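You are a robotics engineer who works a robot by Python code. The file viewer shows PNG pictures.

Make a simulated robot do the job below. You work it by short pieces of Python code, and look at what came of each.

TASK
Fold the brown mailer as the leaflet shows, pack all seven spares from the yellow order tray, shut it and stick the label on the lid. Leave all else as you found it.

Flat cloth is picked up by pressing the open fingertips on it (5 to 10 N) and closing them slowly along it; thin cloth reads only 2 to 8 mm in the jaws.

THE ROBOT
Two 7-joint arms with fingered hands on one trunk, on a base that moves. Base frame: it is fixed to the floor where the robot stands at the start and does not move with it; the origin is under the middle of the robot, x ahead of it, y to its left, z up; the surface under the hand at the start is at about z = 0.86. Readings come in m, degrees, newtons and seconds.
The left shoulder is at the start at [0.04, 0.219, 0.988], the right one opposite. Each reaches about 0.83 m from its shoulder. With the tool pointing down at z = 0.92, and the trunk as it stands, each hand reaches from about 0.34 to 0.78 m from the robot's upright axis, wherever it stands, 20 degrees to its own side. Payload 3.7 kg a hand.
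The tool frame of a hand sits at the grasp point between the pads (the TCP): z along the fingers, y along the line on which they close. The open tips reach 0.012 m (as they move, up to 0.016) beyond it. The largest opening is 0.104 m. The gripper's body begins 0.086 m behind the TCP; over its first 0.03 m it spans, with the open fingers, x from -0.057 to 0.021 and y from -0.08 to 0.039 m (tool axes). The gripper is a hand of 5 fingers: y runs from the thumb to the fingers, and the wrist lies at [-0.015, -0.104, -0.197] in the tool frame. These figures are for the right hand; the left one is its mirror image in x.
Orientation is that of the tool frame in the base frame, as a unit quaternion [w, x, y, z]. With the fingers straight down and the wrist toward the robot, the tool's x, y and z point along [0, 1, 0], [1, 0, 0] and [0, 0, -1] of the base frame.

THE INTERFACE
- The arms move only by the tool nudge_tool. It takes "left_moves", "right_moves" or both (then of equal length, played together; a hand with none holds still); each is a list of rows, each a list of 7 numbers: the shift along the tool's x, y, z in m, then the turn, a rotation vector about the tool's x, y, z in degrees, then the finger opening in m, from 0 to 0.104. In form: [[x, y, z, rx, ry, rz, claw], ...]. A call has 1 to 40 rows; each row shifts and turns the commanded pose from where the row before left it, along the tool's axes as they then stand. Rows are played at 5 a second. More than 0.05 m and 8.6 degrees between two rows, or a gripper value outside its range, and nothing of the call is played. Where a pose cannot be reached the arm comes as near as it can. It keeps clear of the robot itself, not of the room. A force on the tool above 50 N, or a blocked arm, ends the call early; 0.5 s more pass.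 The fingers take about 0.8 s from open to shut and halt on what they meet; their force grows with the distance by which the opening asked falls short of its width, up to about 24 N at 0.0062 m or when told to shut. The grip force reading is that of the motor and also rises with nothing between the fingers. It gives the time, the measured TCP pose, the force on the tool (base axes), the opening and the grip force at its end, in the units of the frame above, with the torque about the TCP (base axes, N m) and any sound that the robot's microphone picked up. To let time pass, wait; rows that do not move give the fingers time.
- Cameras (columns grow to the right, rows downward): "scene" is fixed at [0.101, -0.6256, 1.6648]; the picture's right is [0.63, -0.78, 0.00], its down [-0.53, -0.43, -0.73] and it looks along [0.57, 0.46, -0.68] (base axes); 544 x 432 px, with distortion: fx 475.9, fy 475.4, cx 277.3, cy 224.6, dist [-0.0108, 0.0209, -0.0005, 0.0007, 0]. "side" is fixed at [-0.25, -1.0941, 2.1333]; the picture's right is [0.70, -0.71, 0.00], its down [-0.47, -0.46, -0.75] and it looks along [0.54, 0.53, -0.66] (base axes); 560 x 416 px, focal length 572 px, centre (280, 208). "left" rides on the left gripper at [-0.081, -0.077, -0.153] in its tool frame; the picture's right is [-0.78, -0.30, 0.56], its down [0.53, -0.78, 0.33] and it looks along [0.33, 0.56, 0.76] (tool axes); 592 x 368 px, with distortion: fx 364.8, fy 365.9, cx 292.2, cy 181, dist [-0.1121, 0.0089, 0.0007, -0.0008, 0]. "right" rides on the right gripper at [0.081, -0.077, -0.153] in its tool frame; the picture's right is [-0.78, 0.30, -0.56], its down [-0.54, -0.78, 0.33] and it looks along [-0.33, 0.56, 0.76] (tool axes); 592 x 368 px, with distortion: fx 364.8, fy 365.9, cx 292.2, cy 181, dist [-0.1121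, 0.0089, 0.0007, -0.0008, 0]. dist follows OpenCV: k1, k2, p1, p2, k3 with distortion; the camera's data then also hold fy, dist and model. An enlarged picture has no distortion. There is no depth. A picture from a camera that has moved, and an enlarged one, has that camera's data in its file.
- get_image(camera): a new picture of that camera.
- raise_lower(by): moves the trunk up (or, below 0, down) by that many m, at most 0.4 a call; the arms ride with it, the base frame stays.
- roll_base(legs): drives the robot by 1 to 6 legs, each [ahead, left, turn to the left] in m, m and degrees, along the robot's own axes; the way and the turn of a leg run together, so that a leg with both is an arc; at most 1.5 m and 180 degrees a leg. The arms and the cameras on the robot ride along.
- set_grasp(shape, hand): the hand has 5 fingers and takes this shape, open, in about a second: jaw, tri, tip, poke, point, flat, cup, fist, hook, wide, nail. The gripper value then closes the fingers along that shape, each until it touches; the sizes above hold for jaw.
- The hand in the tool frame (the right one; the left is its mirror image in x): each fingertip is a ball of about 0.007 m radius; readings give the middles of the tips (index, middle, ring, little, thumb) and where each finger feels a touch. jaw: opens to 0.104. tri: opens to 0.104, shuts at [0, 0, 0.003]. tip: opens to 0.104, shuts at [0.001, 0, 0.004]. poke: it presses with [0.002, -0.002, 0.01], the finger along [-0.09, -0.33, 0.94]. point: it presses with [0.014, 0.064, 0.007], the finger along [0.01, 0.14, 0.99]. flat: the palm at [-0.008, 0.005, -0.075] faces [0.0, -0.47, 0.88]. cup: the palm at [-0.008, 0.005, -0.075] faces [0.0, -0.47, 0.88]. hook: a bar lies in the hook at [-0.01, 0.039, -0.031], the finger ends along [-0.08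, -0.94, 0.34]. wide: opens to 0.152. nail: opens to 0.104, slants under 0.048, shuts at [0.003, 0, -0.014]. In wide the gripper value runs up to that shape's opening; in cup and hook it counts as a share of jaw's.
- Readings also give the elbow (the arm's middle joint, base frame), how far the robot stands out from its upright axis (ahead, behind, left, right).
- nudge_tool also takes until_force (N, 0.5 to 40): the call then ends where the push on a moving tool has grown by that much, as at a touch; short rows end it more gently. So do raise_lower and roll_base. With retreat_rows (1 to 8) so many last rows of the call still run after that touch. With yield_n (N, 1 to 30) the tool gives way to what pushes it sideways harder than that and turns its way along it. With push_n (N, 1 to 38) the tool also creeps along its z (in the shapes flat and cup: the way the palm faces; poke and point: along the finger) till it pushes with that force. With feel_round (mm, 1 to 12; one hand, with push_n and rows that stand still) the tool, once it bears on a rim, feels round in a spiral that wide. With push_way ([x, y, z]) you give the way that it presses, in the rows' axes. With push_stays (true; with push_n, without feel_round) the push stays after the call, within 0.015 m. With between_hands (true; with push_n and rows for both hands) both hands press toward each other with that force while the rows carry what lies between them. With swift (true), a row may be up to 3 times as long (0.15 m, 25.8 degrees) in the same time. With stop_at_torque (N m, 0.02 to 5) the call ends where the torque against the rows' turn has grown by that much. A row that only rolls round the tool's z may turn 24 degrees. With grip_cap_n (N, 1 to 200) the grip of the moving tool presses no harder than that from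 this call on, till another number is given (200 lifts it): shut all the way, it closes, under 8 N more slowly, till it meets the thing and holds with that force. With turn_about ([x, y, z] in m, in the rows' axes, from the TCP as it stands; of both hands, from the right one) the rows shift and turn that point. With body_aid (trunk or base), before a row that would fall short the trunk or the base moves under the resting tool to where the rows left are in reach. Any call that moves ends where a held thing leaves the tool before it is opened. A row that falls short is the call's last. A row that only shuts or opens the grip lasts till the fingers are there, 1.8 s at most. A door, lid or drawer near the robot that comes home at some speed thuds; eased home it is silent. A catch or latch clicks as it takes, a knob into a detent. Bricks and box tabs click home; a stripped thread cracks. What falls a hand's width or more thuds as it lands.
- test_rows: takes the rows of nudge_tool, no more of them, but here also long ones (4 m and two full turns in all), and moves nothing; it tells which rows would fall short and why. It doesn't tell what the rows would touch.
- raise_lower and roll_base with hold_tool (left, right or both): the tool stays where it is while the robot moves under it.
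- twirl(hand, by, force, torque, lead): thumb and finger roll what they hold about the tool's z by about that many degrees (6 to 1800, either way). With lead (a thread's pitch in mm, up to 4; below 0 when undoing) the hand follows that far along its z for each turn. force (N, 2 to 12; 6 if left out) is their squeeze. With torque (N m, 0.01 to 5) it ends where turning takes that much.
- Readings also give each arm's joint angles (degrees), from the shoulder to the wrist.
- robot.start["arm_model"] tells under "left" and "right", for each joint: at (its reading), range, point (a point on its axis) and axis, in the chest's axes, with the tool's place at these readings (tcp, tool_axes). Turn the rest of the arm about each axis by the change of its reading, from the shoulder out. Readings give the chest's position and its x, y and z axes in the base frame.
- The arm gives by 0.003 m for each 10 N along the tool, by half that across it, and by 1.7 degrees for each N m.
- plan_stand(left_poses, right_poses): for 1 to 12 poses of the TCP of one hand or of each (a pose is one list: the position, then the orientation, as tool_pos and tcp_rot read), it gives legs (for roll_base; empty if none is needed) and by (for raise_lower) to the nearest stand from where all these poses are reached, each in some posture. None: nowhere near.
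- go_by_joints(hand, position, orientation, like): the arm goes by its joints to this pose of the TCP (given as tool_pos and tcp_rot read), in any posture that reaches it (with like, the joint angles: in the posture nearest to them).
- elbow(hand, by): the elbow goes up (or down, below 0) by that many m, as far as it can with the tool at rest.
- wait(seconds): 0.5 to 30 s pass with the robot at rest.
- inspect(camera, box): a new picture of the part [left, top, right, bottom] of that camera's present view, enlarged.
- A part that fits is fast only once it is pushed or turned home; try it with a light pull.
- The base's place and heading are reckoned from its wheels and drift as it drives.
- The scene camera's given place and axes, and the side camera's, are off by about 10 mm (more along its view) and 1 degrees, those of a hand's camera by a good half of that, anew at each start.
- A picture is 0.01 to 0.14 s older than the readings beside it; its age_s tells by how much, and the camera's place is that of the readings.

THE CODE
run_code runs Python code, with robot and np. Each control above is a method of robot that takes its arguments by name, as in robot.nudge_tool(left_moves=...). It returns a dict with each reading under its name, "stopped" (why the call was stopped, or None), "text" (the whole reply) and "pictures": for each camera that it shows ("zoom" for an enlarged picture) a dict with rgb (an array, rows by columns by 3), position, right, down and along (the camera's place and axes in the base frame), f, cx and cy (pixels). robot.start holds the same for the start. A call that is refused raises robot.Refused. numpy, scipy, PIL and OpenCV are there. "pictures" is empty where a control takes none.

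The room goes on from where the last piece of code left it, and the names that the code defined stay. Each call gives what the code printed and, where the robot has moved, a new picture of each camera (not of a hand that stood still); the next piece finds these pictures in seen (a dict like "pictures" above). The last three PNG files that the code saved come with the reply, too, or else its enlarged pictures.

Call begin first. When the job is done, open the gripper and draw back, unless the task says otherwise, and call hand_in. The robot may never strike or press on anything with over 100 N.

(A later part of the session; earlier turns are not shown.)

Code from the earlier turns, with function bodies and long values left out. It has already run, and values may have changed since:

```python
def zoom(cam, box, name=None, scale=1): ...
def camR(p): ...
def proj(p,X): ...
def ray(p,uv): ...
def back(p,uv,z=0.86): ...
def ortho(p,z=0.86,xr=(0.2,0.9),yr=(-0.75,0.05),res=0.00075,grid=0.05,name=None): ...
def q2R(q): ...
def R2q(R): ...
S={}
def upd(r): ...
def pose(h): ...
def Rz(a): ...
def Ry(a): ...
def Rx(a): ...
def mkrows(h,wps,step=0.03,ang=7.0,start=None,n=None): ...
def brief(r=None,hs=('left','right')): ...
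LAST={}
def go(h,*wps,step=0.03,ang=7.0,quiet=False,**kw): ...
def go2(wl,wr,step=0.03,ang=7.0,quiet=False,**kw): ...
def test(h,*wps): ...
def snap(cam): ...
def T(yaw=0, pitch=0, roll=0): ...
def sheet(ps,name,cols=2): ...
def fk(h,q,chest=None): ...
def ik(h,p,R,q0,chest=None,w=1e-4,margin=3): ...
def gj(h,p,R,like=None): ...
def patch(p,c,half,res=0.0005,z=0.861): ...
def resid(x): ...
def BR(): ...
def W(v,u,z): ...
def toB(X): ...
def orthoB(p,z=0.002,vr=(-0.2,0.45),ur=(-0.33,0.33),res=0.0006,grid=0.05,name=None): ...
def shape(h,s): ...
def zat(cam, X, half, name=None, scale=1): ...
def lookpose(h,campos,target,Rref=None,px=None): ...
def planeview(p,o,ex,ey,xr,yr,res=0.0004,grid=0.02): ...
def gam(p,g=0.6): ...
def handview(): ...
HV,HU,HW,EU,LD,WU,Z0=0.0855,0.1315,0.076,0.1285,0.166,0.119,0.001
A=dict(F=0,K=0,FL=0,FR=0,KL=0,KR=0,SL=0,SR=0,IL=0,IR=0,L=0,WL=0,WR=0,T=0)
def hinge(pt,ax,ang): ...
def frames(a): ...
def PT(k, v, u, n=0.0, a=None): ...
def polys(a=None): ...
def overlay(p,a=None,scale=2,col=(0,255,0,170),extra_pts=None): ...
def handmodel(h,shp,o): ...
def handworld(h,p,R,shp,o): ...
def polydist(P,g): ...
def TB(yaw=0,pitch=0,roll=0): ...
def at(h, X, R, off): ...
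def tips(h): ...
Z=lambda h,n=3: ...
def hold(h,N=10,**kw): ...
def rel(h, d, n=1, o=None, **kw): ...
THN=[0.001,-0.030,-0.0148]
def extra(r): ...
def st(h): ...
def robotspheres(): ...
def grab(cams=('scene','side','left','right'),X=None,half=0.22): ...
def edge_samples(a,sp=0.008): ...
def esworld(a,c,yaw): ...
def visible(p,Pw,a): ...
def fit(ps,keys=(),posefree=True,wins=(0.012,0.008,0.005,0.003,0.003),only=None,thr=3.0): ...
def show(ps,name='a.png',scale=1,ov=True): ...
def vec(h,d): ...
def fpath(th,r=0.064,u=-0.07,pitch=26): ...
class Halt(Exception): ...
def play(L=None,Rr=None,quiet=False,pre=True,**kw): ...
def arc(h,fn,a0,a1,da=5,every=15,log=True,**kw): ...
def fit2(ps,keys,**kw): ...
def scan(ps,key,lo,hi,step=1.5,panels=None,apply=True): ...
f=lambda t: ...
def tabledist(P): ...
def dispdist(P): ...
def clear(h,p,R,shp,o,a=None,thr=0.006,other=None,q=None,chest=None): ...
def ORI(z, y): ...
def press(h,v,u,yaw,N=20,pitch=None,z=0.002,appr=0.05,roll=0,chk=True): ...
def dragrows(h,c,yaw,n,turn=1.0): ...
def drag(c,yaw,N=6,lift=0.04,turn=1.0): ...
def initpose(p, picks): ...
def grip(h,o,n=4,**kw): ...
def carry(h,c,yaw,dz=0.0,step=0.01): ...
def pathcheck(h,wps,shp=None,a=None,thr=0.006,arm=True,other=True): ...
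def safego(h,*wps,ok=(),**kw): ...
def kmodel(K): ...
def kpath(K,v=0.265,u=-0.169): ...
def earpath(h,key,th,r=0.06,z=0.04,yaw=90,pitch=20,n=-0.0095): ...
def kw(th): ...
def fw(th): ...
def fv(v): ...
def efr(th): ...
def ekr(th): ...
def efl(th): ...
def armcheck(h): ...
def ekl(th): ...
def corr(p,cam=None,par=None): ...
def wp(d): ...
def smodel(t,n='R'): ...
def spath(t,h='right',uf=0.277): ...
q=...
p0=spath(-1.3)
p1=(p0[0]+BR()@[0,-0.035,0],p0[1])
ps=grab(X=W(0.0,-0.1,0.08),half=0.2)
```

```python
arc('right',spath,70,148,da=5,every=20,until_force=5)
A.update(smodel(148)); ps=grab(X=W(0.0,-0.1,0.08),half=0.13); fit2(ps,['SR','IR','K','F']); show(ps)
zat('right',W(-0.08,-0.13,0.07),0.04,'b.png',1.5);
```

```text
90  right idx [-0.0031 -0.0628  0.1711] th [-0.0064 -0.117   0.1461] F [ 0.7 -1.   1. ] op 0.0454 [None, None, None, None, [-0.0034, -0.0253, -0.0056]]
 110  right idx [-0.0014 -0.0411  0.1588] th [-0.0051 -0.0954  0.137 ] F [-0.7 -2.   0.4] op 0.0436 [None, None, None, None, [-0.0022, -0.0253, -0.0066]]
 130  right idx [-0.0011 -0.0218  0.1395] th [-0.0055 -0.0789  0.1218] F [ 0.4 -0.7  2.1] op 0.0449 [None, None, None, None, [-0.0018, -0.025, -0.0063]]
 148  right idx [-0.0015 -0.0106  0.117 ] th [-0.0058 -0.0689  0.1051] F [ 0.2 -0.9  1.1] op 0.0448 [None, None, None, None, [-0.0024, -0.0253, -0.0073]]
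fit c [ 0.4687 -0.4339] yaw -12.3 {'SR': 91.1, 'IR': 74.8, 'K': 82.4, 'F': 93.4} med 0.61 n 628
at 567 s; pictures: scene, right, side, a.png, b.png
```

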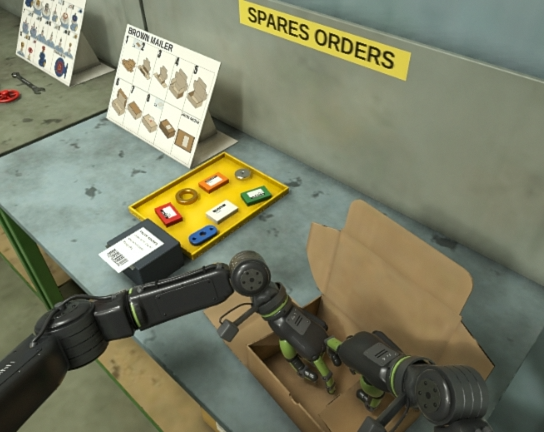

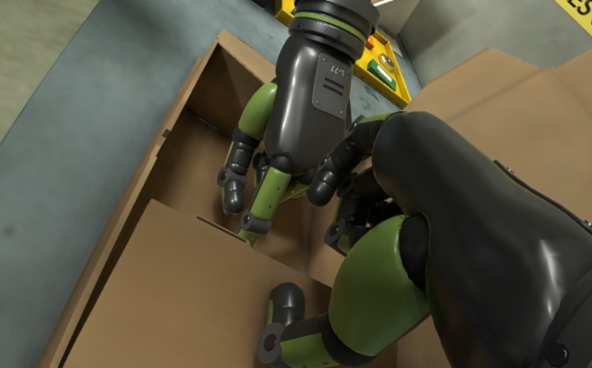

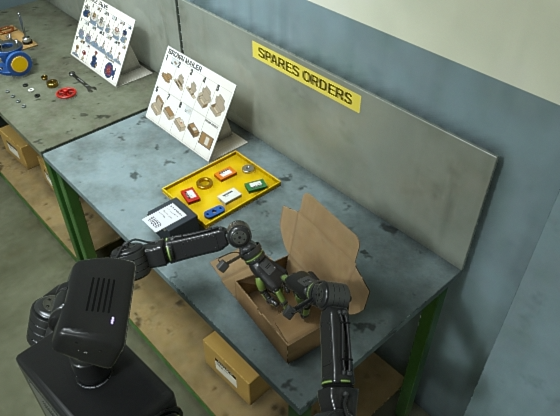

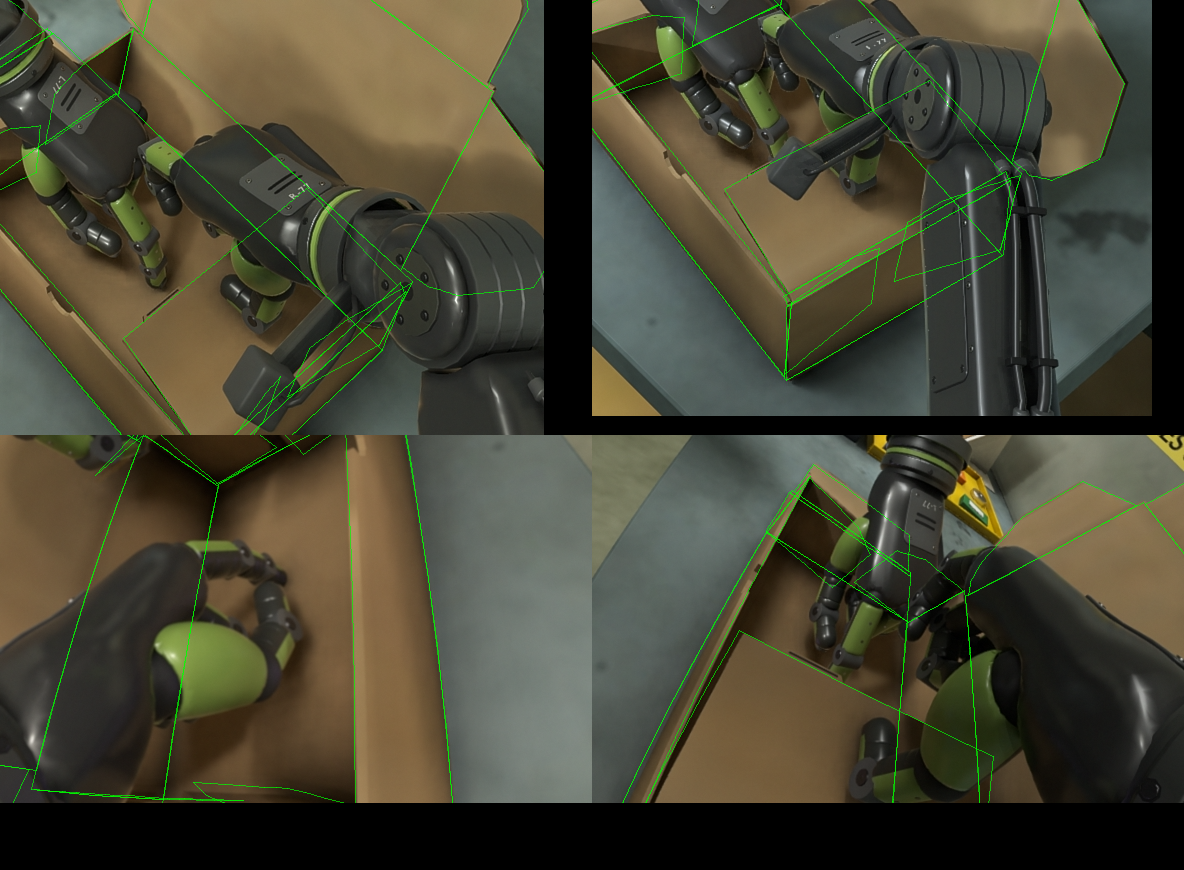

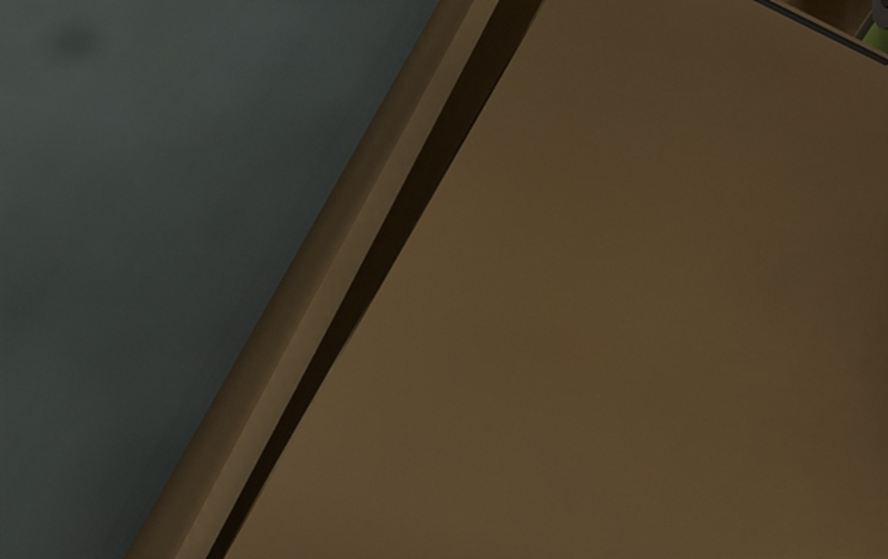

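```python
arc('right',spath,148,58,da=6,every=30)
rel('right',[0,-0.03,0.012],3,quiet=True); st('right'); rel('right',[0,-0.05,0.05],3,quiet=True)
shape('right','jaw')
A['SR']=50;A['IR']=25
ps=grab(X=W(0.0,-0.12,0.08),half=0.16); scan(ps,'SR',35,70); scan(ps,'IR',0,60); fit2(ps,['SR','IR','K','F','FR','KR']); show(ps)
```

```text
118  right idx [-0.0013 -0.0327  0.1534] th [-0.0058 -0.0886  0.1332] F [ 0.8 -0.2  1.1] op 0.0448 [None, None, None, None, [-0.0021, -0.0257, -0.0055]]
  88  right idx [-0.0026 -0.0667  0.1705] th [-0.007  -0.1208  0.146 ] F [-0.9 -0.2 -0.9] op 0.0448 
  58  right idx [-0.0001 -0.1419  0.1544] th [-0.0045 -0.196   0.1299] F [-0.2 -0.8  0.3] op 0.0448 
  right idx [-0.003  -0.1715  0.1671] th [-0.0074 -0.2256  0.1426] F [ 0.6 -1.2 -0.3] op 0.0448 
right jaw 0.0914 [[0.0057, 0.0571, 0.0029], [-0.011, 0.0531, 0.0041], [-0.0286, 0.0552, 0.0016], [-0.0428, 0.0471, -0.0146], [0.0009, -0.0572, 0.0025]]
scan SR [(63.5, 850), (41.0, 545), (47.0, 501)]
scan IR [(34.5, 1135), (18.0, 170), (46.5, 52)]
fit c [ 0.468  -0.4329] yaw -11.9 {'SR': 60.7, 'IR': 41.2, 'K': 82.2, 'F': 92.9, 'FR': 100.0, 'KR': 98.9} med 0.46 n 1312
at 575 s; pictures: scene, right, left, side, a.png
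```

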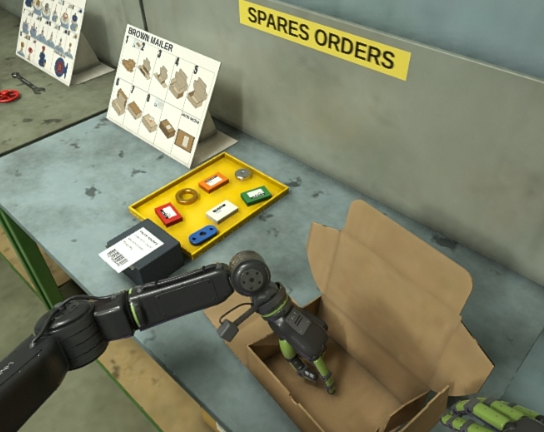

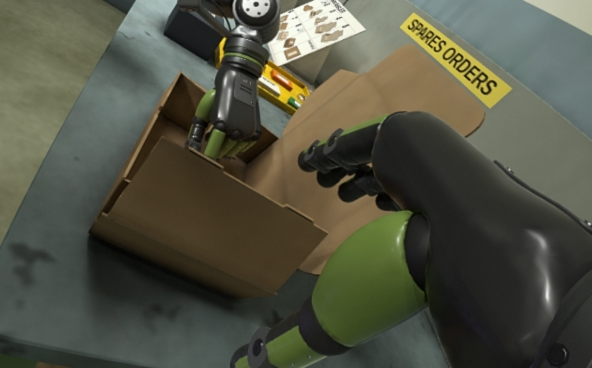

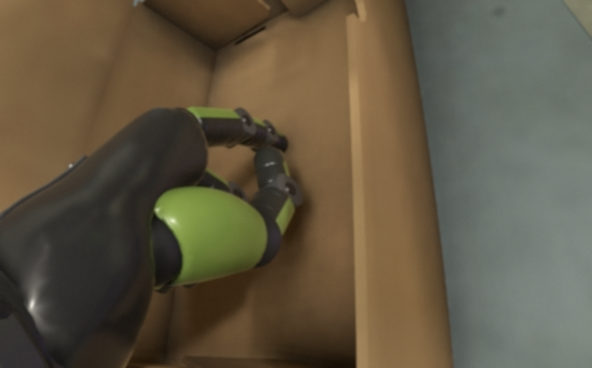

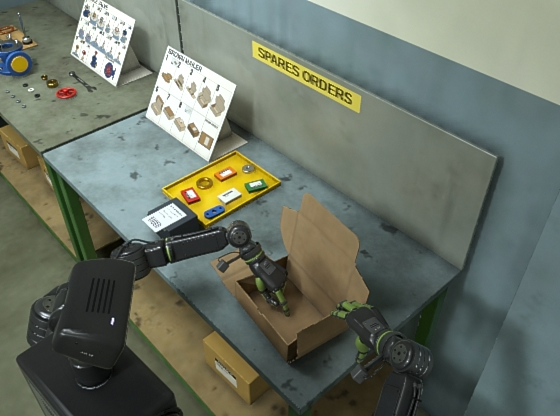

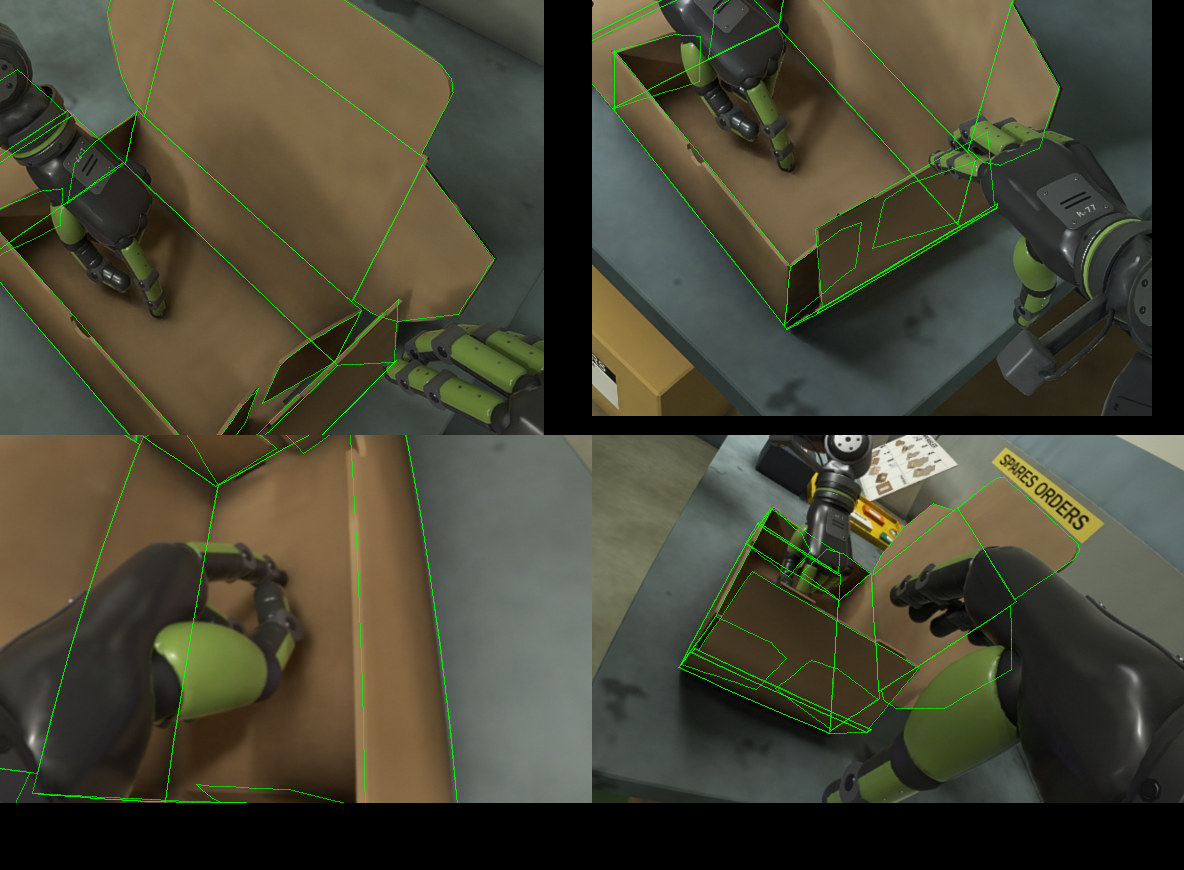

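```python
def rmodel(psi,n,s0=61,p0=41): return {'S'+n:float(np.interp(psi,[p0,72],[s0,90])),'I'+n:max(psi,p0)}
def rpath(psi,h='right',v=-0.004,s0=61,p0=41,back=0.0,sq=0.0):
    n='R' if h=='right' else 'L'; s=-1 if n=='R' else 1; a=rmodel(psi,n,s0,p0)
    uf=float(np.interp(psi,[90,180],[0.270,0.266]))
    F=toB(PT('I'+n,v,s*uf,-0.010-back,a))
    zt=float(np.interp(psi,[90,120,150,180],[0.052,0.046,0.037,0.029]))
    ps_=max(psi,100); F2=toB(PT('I'+n,v,s*uf,-0.010,rmodel(ps_,n)))
    Tt=np.array([v,s*(HU+0.0098),zt]); d=F2-Tt; L=np.linalg.norm(d); pit=np.degrees(np.arctan2(d[2],-s*d[1]))
    if psi<100: pit=float(np.interp(psi,[p0,70,100],[52,42,pit])); L=float(np.interp(psi,[p0,70,100],[0.088,0.094,L]))
    R=TB(-s*90,pit); o=max(L-0.014-sq,0)
    return (W(*F)-R@np.array([0,(L-sq*0)/2,0.003]),R,o)
q=S['right_joint angles']
for psi in(41,55,72,85,100,120,140,160,180):
    p=rpath(psi); q,e=ik('right',*p[:2],q); print(psi,toB(p[0]),round(p[2],3),q.round(0),round(e,4),clear('right',*p[:2],'jaw',p[2],{**rmodel(psi,'R'),'FR':90,'KR':90},q=q,thr=0.006,other=('left',*pose('left'),'point',0)))
```

```text
41 [-0.004  -0.1974  0.0994] 0.074 [ 34.  38. -17.  79. 127. -72. -74.] 0.0 {'f0-IR': 2.0, 'f1-IR': 4.7, 'index-IR': 2.0, 'hands f0/index': 187.0}
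55 [-0.004  -0.1572  0.1006] 0.077 [ 38.  37. -22.  83. 120. -68. -68.] 0.0 {'f0-IR': 2.0, 'f1-IR': 5.0, 'index-IR': 2.0, 'hands index/index': 147.0}
72 [-0.004  -0.1153  0.0831] 0.079 [ 42.  34. -29.  83. 112. -64. -63.] 0.0 {'f0-IR': 2.0, 'f1-IR': 4.8, 'index-IR': 2.0, 'hands index/index': 97.0}
85 [-0.004  -0.1105  0.078 ] 0.072 [ 46.  34. -34.  84. 106. -65. -56.] 0.0 {'f0-IR': 2.0, 'f1-IR': 4.6, 'index-IR': 2.0, 'hands index/index': 87.0}
100 [-0.004  -0.1073  0.0696] 0.064 [ 50.  34. -38.  85. 100. -67. -51.] 0.0 {'thumb-FR': 5.9, 'thumb-SR': 2.9, 'f0-IR': 2.0, 'f1-IR': 4.4, 'index-IR': 2.0, 'hands f0/index': 79.0}
120 [-0.004  -0.1084  0.0581] 0.056 [ 55.  33. -44.  84.  93. -71. -44.] 0.0 {'thumb-FR': 5.9, 'thumb-SR': 2.9, 'f0-IR': 2.0, 'f1-IR': 4.1, 'index-IR': 2.0, 'hands f0/index': 74.0}
140 [-0.004  -0.1127  0.0467] 0.044 [ 59.  32. -48.  84.  88. -74. -40.] 0.0 {'thumb-FR': 5.8, 'thumb-SR': 2.8, 'f0-IR': 2.0, 'f1-IR': 3.6, 'index-IR': 2.0, 'hands f0/index': 75.0}
160 [-0.004  -0.1194  0.0376] 0.03 [ 61.  31. -51.  83.  85. -78. -38.] 0.0 {'thumb-FR': 5.8, 'thumb-SR': 2.8, 'f0-IR': 2.0, 'f1-IR': 3.0, 'index-IR': 2.0, 'hands f0/index': 82.0}
180 [-0.004  -0.1278  0.0315] 0.013 [ 62.  31. -52.  83.  84. -79. -38.] 0.0 {'index-FR': 6.0, 'thumb-FR': 5.8, 'thumb-SR': 2.8, 'f0-IR': 2.0, 'f1-IR': 2.1, 'f2-IR': 2.6, 'index-IR': 2.0, 'hands f0/index': 91.0}
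at 575 s; pictures: none, as the robot has not moved
```

```python
hold('left',30,push_way=vec('left',[0,0,-1]),quiet=True); st('left')
p0=rpath(41,back=0.012); p1=(p0[0]+BR()@[0,-0.04,0.02],p0[1],p0[2])
safego('right',p1,p0,quiet=True); brief(hs=['right'])
go('right',rpath(41),quiet=True)
arc('right',rpath,41,110,da=4,every=24,until_force=12)
A.update(rmodel(110,'R')); ps=grab(X=W(0.0,-0.1,0.07),half=0.13); fit2(ps,['SR','IR','K','F']); show(ps)
```

```text
left idx [ 0.0026 -0.0025  0.0068] th [-0.013   0.0296  0.0323] F [-3.8  6.1 28. ] op 0.0 [[-0.0168, 0.0678, 0.0037], None, None, None, None]
pathcheck right {}
  right p [ 0.4199 -0.6344  0.9632] F [-0.2  0.   0. ] M [0. 0. 0.] op 0.0732 gf 0.1 q [ 34.  41. -19.  79. 130. -72. -76.]
  65  right idx [-0.0113 -0.0948  0.1229] th [-0.0063 -0.1621  0.0596] F [0.4 0.3 0.2] op 0.0785 [None, [-0.0099, 0.0473, 0.0129], None, None, None]
  89  right idx [-0.0097 -0.0692  0.0956] th [-0.0038 -0.145   0.0523] F [-0.7 -0.7  0.1] op 0.0714 [None, [-0.0111, 0.0431, 0.0113], None, None, None]
 110  right idx [-0.0099 -0.0682  0.0765] th [-0.0043 -0.1417  0.0502] F [0.5 0.1 4.2] op 0.0605 [None, [-0.012, 0.0384, 0.0119], None, None, None]
fit c [ 0.4679 -0.4342] yaw -12.0 {'SR': 91.4, 'IR': 101.7, 'K': 84.9, 'F': 93.0} med 0.43 n 790
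at 587 s; pictures: scene, right, side, a.png
```

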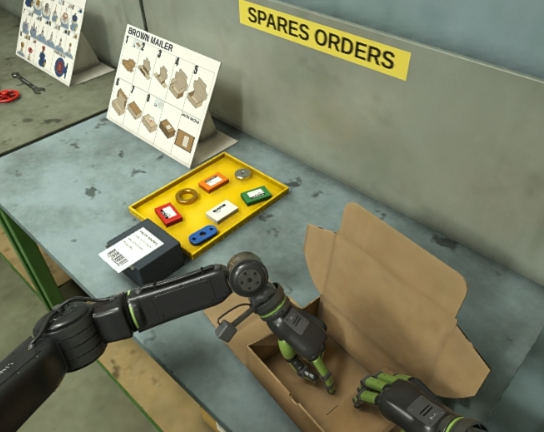

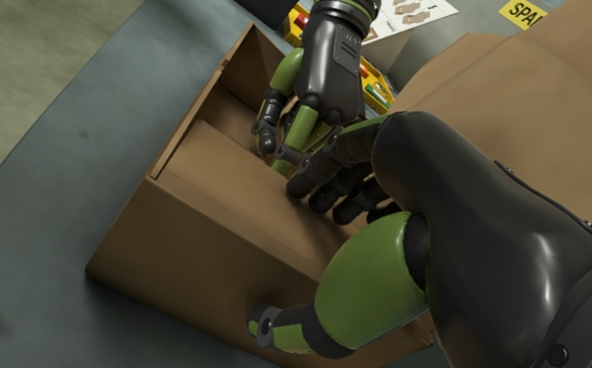

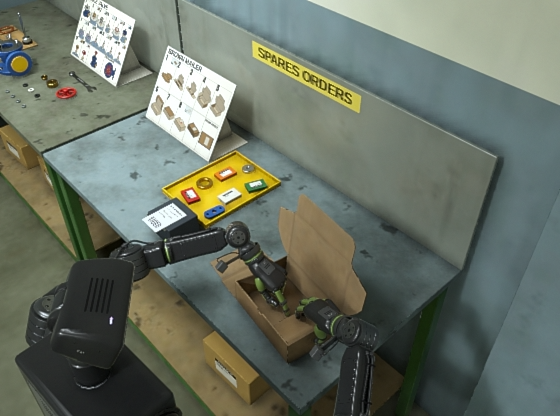

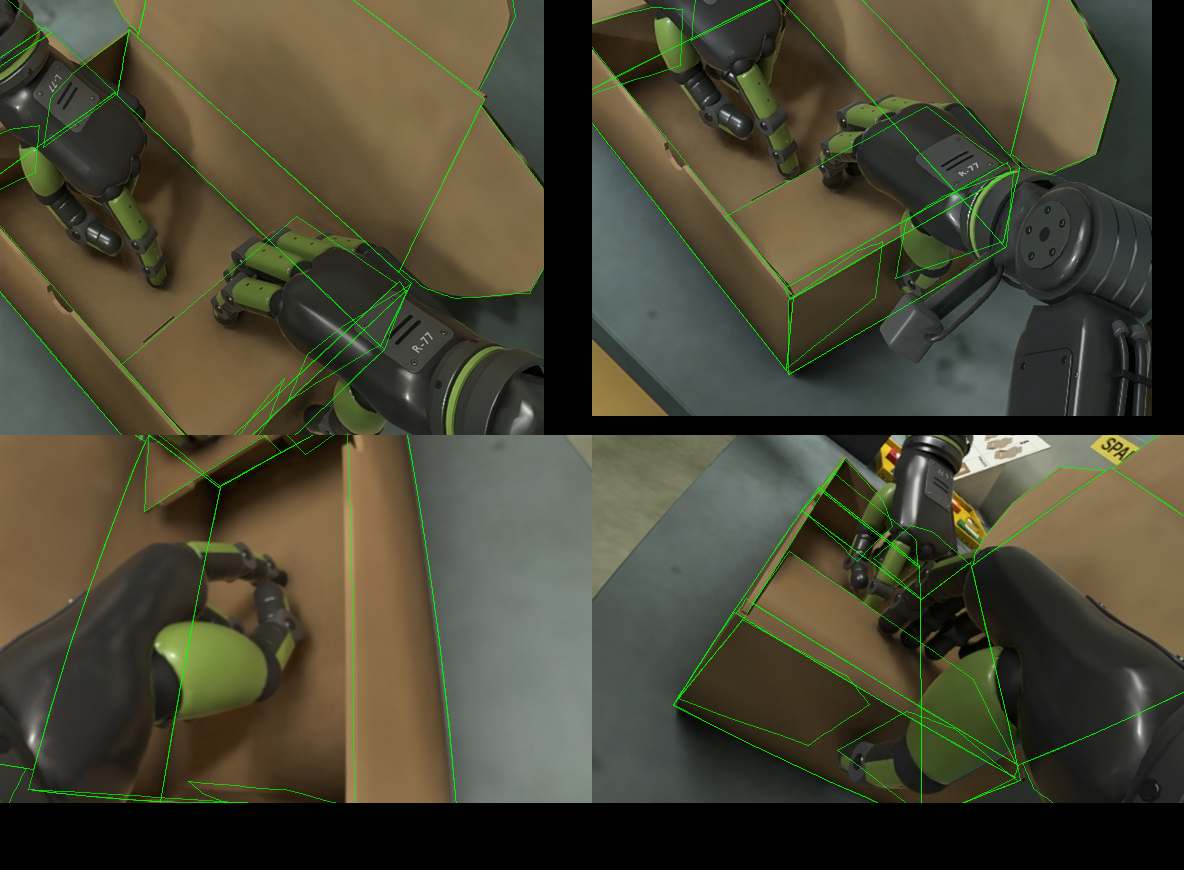

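```python
arc('right',rpath,110,150,da=4,every=12,until_force=14)
A.update(rmodel(146,'R')); ps=grab(X=W(0.0,-0.1,0.05),half=0.13); scan(ps,'IR',115,165); fit2(ps,['SR','IR','K','F']); show(ps); st('left')
```

```text
122  right idx [-0.0105 -0.0752  0.0595] th [-0.0043 -0.1442  0.0436] F [-0.5  0.2  0.7] op 0.0554 [[0.0057, 0.0307, 0.008], [-0.0135, 0.0329, 0.0099], None, None, None]
 134  right idx [-0.0094 -0.0809  0.049 ] th [-0.0041 -0.1386  0.0417] F [1.1 2.2 1.1] op 0.0424 [[0.0064, 0.0247, 0.0081], [-0.0101, 0.0238, 0.0084], [-0.027, 0.022, 0.0042], None, [0.0003, -0.0199, 0.0041]]
 146  right idx [-0.0087 -0.086   0.042 ] th [-0.0028 -0.1438  0.0377] F [-0.4  1.9  2. ] op 0.0417 [[0.006, 0.0219, 0.0065], [-0.011, 0.0234, 0.0072], None, None, None]
 150  right idx [-0.0095 -0.0911  0.039 ] th [-0.0032 -0.1442  0.0365] F [-0.3  0.5  1.8] op 0.0375 [[0.0055, 0.0211, 0.0076], [-0.0106, 0.0208, 0.007], None, None, None]
scan IR [(115.0, 328), (119.5, 326), (146.5, 309)]
fit c [ 0.4679 -0.4336] yaw -11.8 {'SR': 90.4, 'IR': 112.2, 'K': 88.5, 'F': 93.5} med 0.41 n 630
  left idx [ 0.0039 -0.0025  0.0068] th [-0.0128  0.0287  0.0323] F [-2.6  1.7 30.4] op 0.0 [[-0.0166, 0.0672, 0.0047], None, None, None, None]
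at 593 s; pictures: scene, right, side, a.png
```

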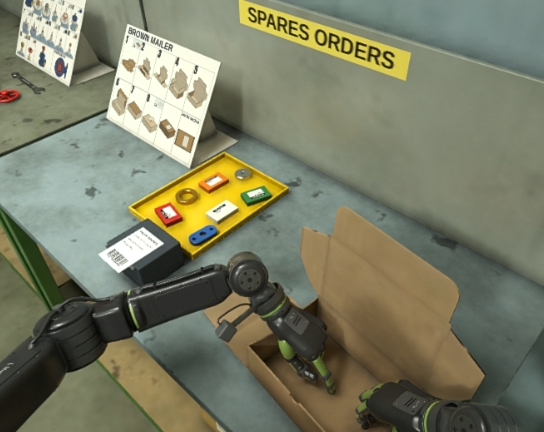

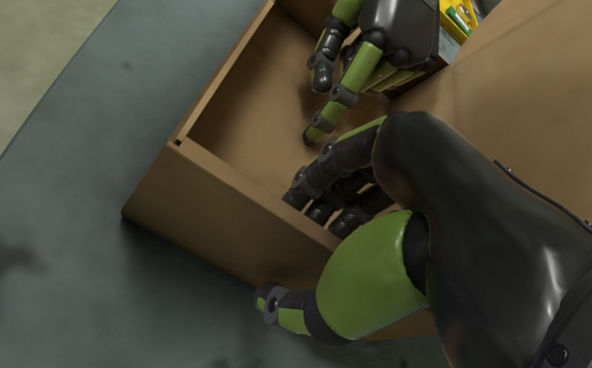

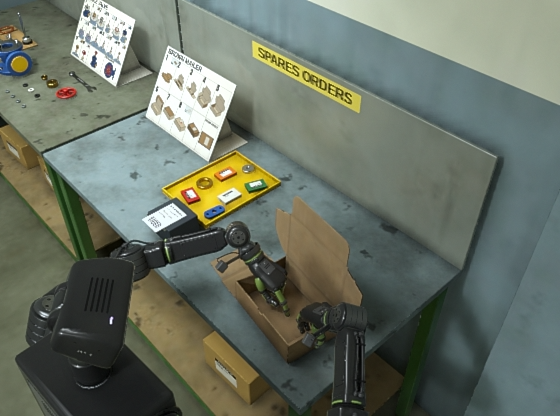

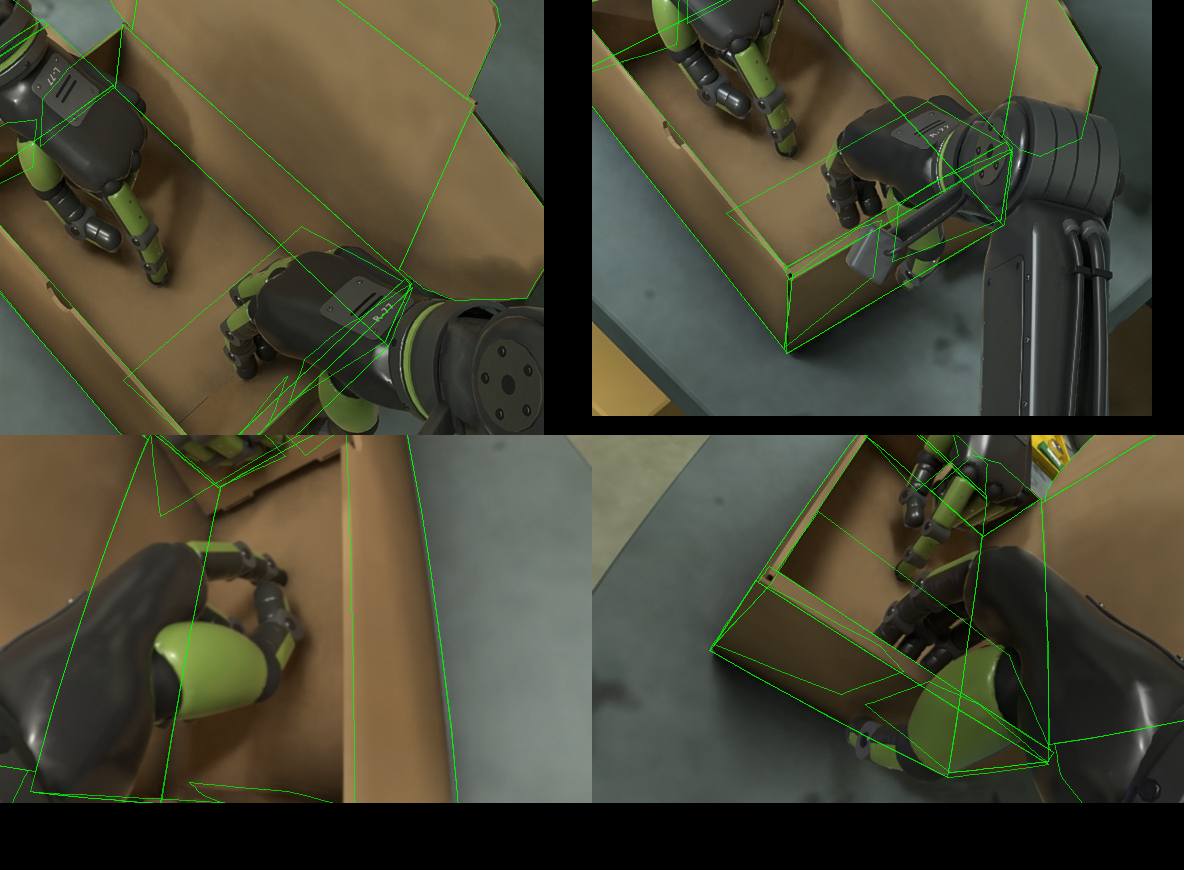

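```python
arc('right',rpath,150,180,da=5,every=10,until_force=15)
print(S['right_finger_force'])
r=grip('right',0.0,n=5,grip_cap_n=24); print(S['right_finger_force'])
A.update(rmodel(180,'R')); ps=grab(X=W(0.0,-0.1,0.05),half=0.13); show(ps,ov=False); st('left')
zat('left',W(0.0,-0.12,0.02),0.05,'b.png',1.5);
```

```text
160  right idx [-0.0099 -0.0992  0.0337] th [-0.003  -0.1361  0.0347] F [ 0.1 -1.7  2.6] op 0.0273 [[0.006, 0.0143, 0.005], [-0.011, 0.0141, 0.0053], None, None, [-0.0008, -0.0106, 0.0018]]
 170  right idx [-0.0096 -0.1019  0.0308] th [-0.0035 -0.1357  0.0347] F [0.4 1.2 5.2] op 0.0235 [[0.0056, 0.0156, 0.0056], [-0.0113, 0.0151, 0.0054], [-0.027, 0.0133, 0.0014], None, [0.0007, -0.0107, 0.0026]]
 180  right idx [-0.0091 -0.1037  0.0311] th [-0.004  -0.1363  0.0336] F [0.5 5.4 7. ] op 0.0209 [[0.0051, 0.0148, 0.0046], [-0.012, 0.0147, 0.0058], [-0.0283, 0.0139, 0.0014], None, [0.0004, -0.0096, 0.0018]]
24.0
  right idx [-0.0098 -0.1034  0.0308] th [-0.0036 -0.1365  0.0336] F [0.1 5.2 7.6] op 0.0209 [[0.0066, 0.0146, 0.0048], [-0.0115, 0.0146, 0.0058], [-0.027, 0.0131, 0.0025], None, [-0.0001, -0.0091, 0.002]]
24.2
  left idx [ 0.0031 -0.0019  0.0075] th [-0.0133  0.0288  0.0322] F [-1.6  1.3 29.3] op 0.0 [[-0.0165, 0.0672, 0.005], None, None, None, None]
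at 598 s; pictures: scene, right, side, a.png, b.png
```

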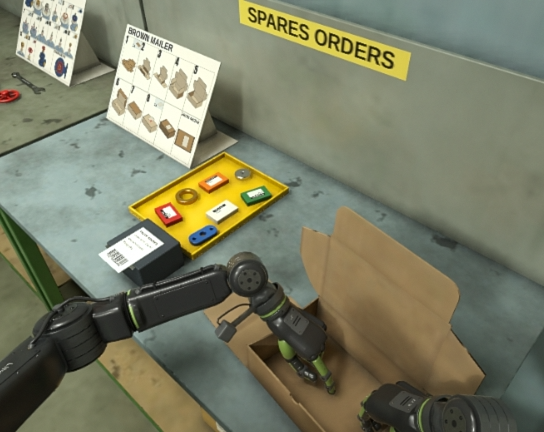

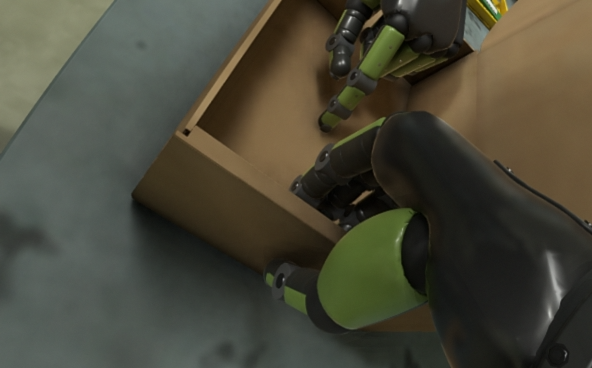

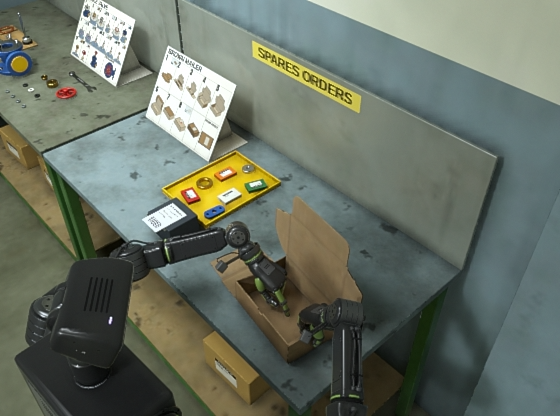

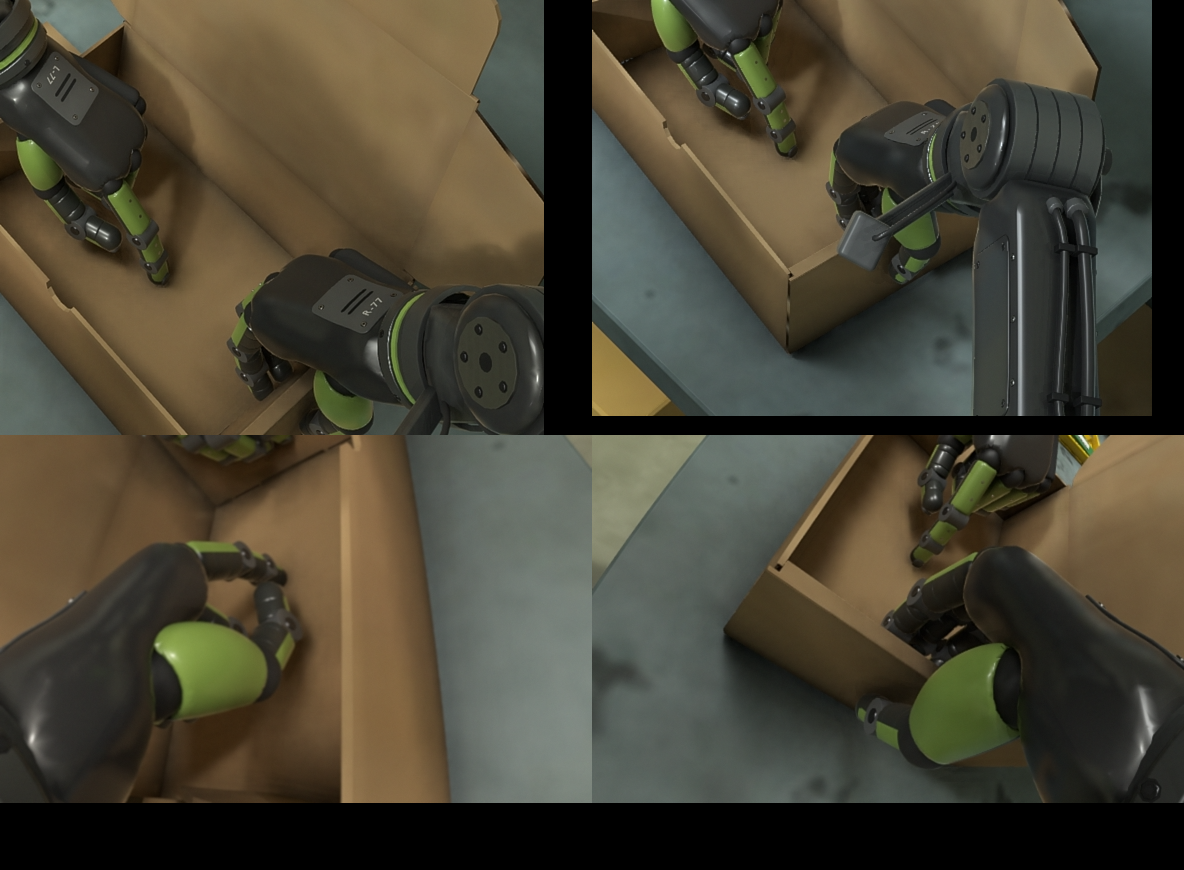

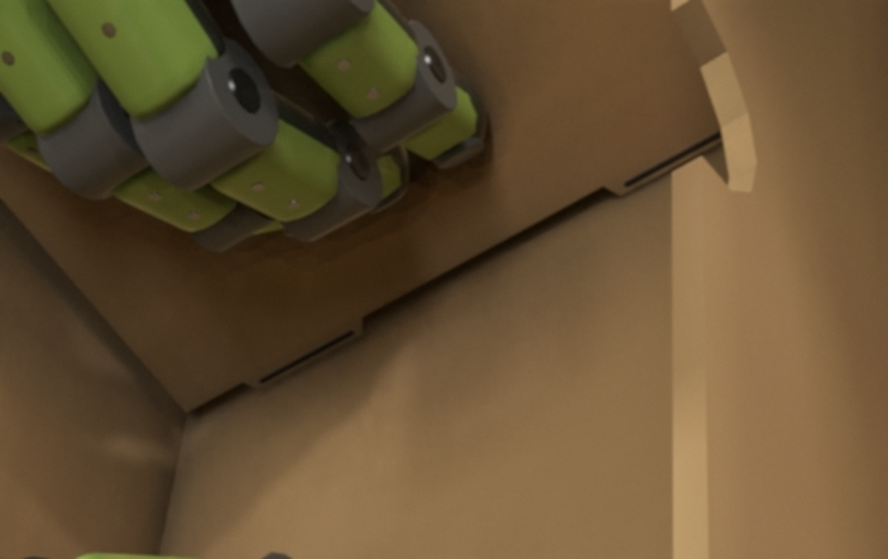

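```python
A['IR']=166;A['FR']=A['KR']=92;A['K']=89;A['F']=91
z1=gam(zat('left',W(0.043,-0.11,0.005),0.022),0.7); z2=gam(zat('right',W(-0.08,-0.128,0.05),0.05),0.7); z3=gam(zat('side',W(-0.06,-0.125,0.05),0.05),0.7); z4=gam(zat('left',W(-0.04,-0.11,0.005),0.022),0.7)
sheet([z1,z4,overlay(z2,scale=1),overlay(z3,scale=1)],'a.png'); sheet([z2,z3],'b.png')
```

```text
at 598 s; pictures: a.png, b.png
```

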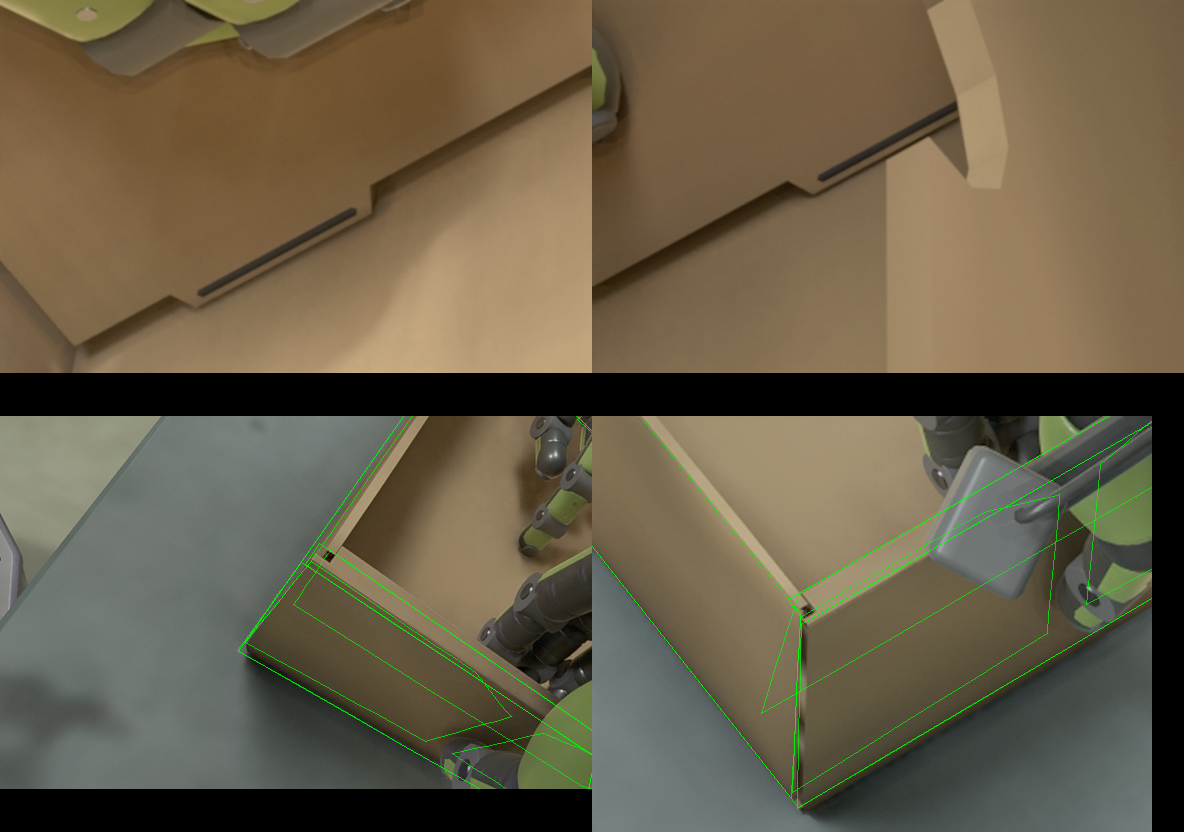

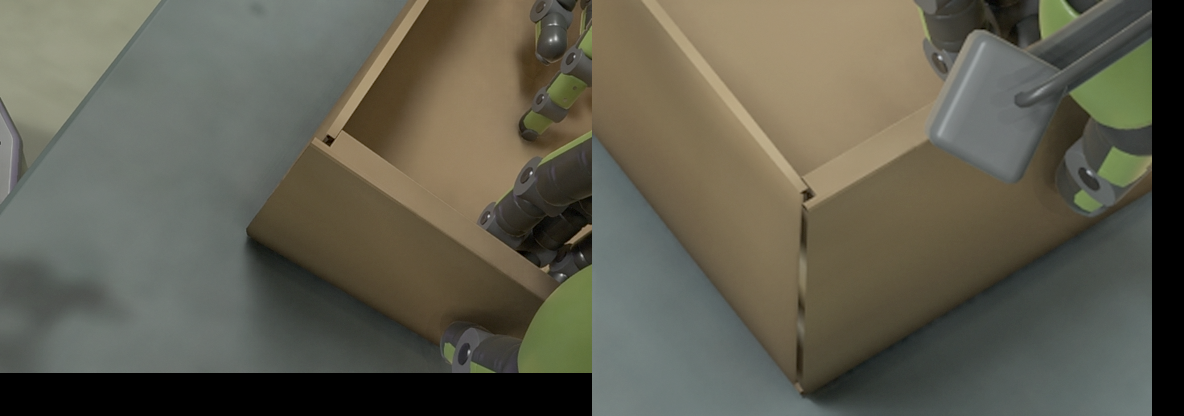

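```python
grip('right',0.028,n=3)
go('right',(W(-0.004,-0.1215,0.024),TB(90,-3),0.030),(W(-0.004,-0.1205,0.0175),TB(90,0),0.032),step=0.004,quiet=True); st('right')
r=grip('right',0.0,n=6,grip_cap_n=200); print(S['right_finger_force'])
z1=gam(zat('left',W(0.0,-0.115,0.02),0.05),0.7); z2=gam(zat('right',W(-0.05,-0.128,0.05),0.06),0.7)
sheet([z1,z2],'a.png')
```

```text
right idx [-0.0086 -0.1017  0.0323] th [-0.0025 -0.1442  0.0343] F [ 0.5  0.4 -0.2] op 0.0273 
  right idx [-0.0115 -0.0987  0.0107] th [-0.0053 -0.146   0.0134] F [0.8 2.7 2.8] op 0.0335 [[0.0072, 0.0217, 0.0076], [-0.009, 0.0178, 0.0052], None, None, None]
  right idx [-0.0106 -0.1057  0.0109] th [-0.0048 -0.1346  0.0145] F [-0.3 -1.3  2.1] op 0.022 [[0.0076, 0.0165, 0.0063], [-0.0105, 0.0154, 0.0045], [-0.0269, 0.0148, 0.0002], None, [-0.0006, -0.0047, 0.0007]]
24.0
at 604 s; pictures: scene, right, left, side, a.png
```

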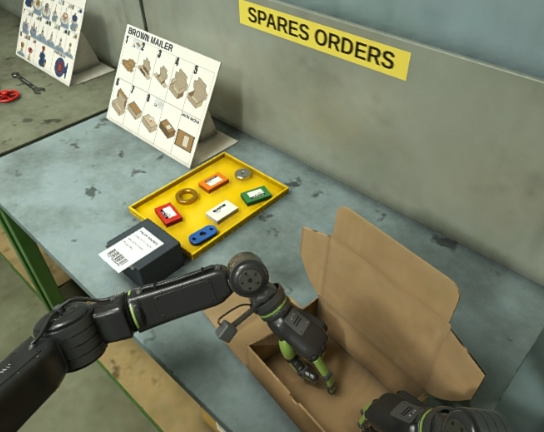

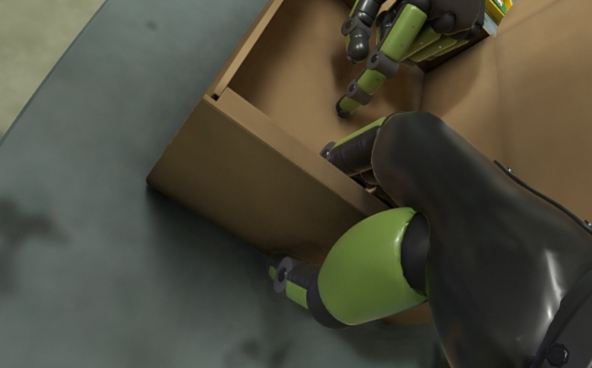

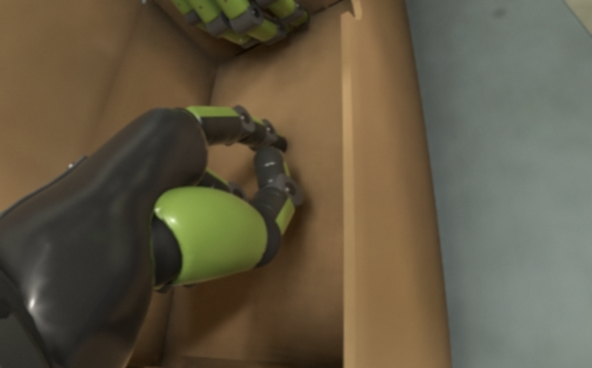

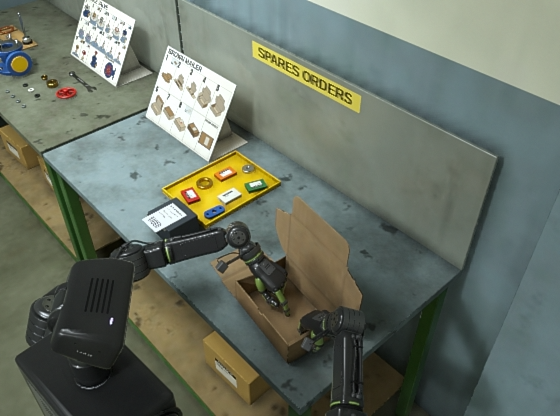

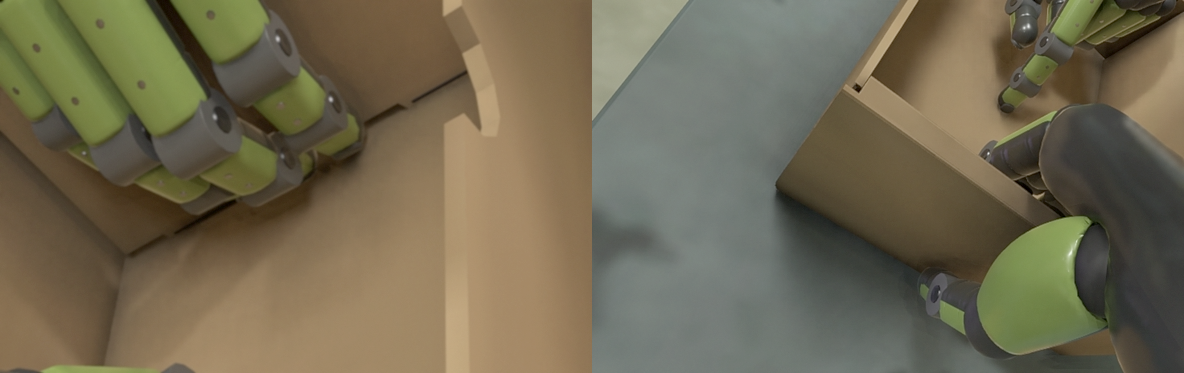

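```python
def flapedge():
    z=zat('left',W(0.04,-0.115,0.01),0.04); return z
r=upd(robot.wait(seconds=3)); LAST['r']=r; extra(r); st('right')
hold('left',36,push_way=vec('left',[0,0,-1]),quiet=True); st('left')
ims=[gam(flapedge(),0.7)]
for i in range(4):
    rel('right',[0,-0.002,0],2,quiet=True); st('right'); print('   left',toB(tips('left')[0]),BR().T@S['left_contact_force'])
    if np.linalg.norm(S['right_contact_force'])>26 or S['right_opening']<0.013: break
ims.append(gam(flapedge(),0.7)); sheet(ims,'a.png')
```

```text
right idx [-0.0102 -0.1097  0.0104] th [-0.0044 -0.1366  0.0135] F [ 0.3 -4.2  2.7] op 0.0201 [[0.0082, 0.0148, 0.0068], [-0.0102, 0.0124, 0.0035], [-0.027, 0.012, 0.0006], None, [0.0006, -0.0036, 0.0005]]
  left idx [ 0.0043 -0.0006  0.0087] th [-0.0125  0.0307  0.0322] F [-3.9  5.3 33.4] op 0.0963 [[-0.0174, 0.067, 0.0038], None, None, None, None]
  right idx [-0.0106 -0.1158  0.0114] th [-0.0039 -0.1353  0.0129] F [ 0.5 -5.8  3.6] op 0.0133 [[0.0073, 0.0096, 0.0039], [-0.0111, 0.0083, 0.0027], [-0.0283, 0.0073, -0.0007], None, [0.0007, -0.0012, 0.0007]]
   left [ 0.0036 -0.0013  0.0071] [-3.8487  5.2237 36.2   ]
  right idx [-0.0106 -0.1162  0.0116] th [-0.0039 -0.1356  0.013 ] F [ 1.2 -2.5  3.4] op 0.0132 [[0.0071, 0.0099, 0.0053], [-0.0104, 0.0087, 0.0019], [-0.0275, 0.0086, -0.0009], None, [-0.0002, -0.001, 0.001]]
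   left [ 0.0037 -0.0011  0.007 ] [-3.8929  3.4779 36.2   ]
  right idx [-0.0112 -0.117   0.011 ] th [-0.005  -0.1367  0.0128] F [2.6 1.2 1. ] op 0.0134 [[0.0064, 0.0098, 0.0048], [-0.011, 0.009, 0.0018], [-0.0269, 0.0088, -0.0002], None, [-0.0001, 0.0005, 0.0015]]
   left [ 0.004  -0.0012  0.007 ] [-3.3787  2.9723 35.5   ]
  right idx [-0.0112 -0.1174  0.0111] th [-0.005  -0.137   0.0129] F [3.1 5.7 0.6] op 0.0134 [[0.007, 0.0104, 0.0052], [-0.0097, 0.0099, 0.0013], [-0.0268, 0.0099, 0.0006], None, [-0.0002, -0.0005, 0.0008]]
   left [ 0.0037 -0.0015  0.0071] [-4.4351  2.6496 35.4   ]
at 612 s; pictures: scene, right, left, side, a.png
```

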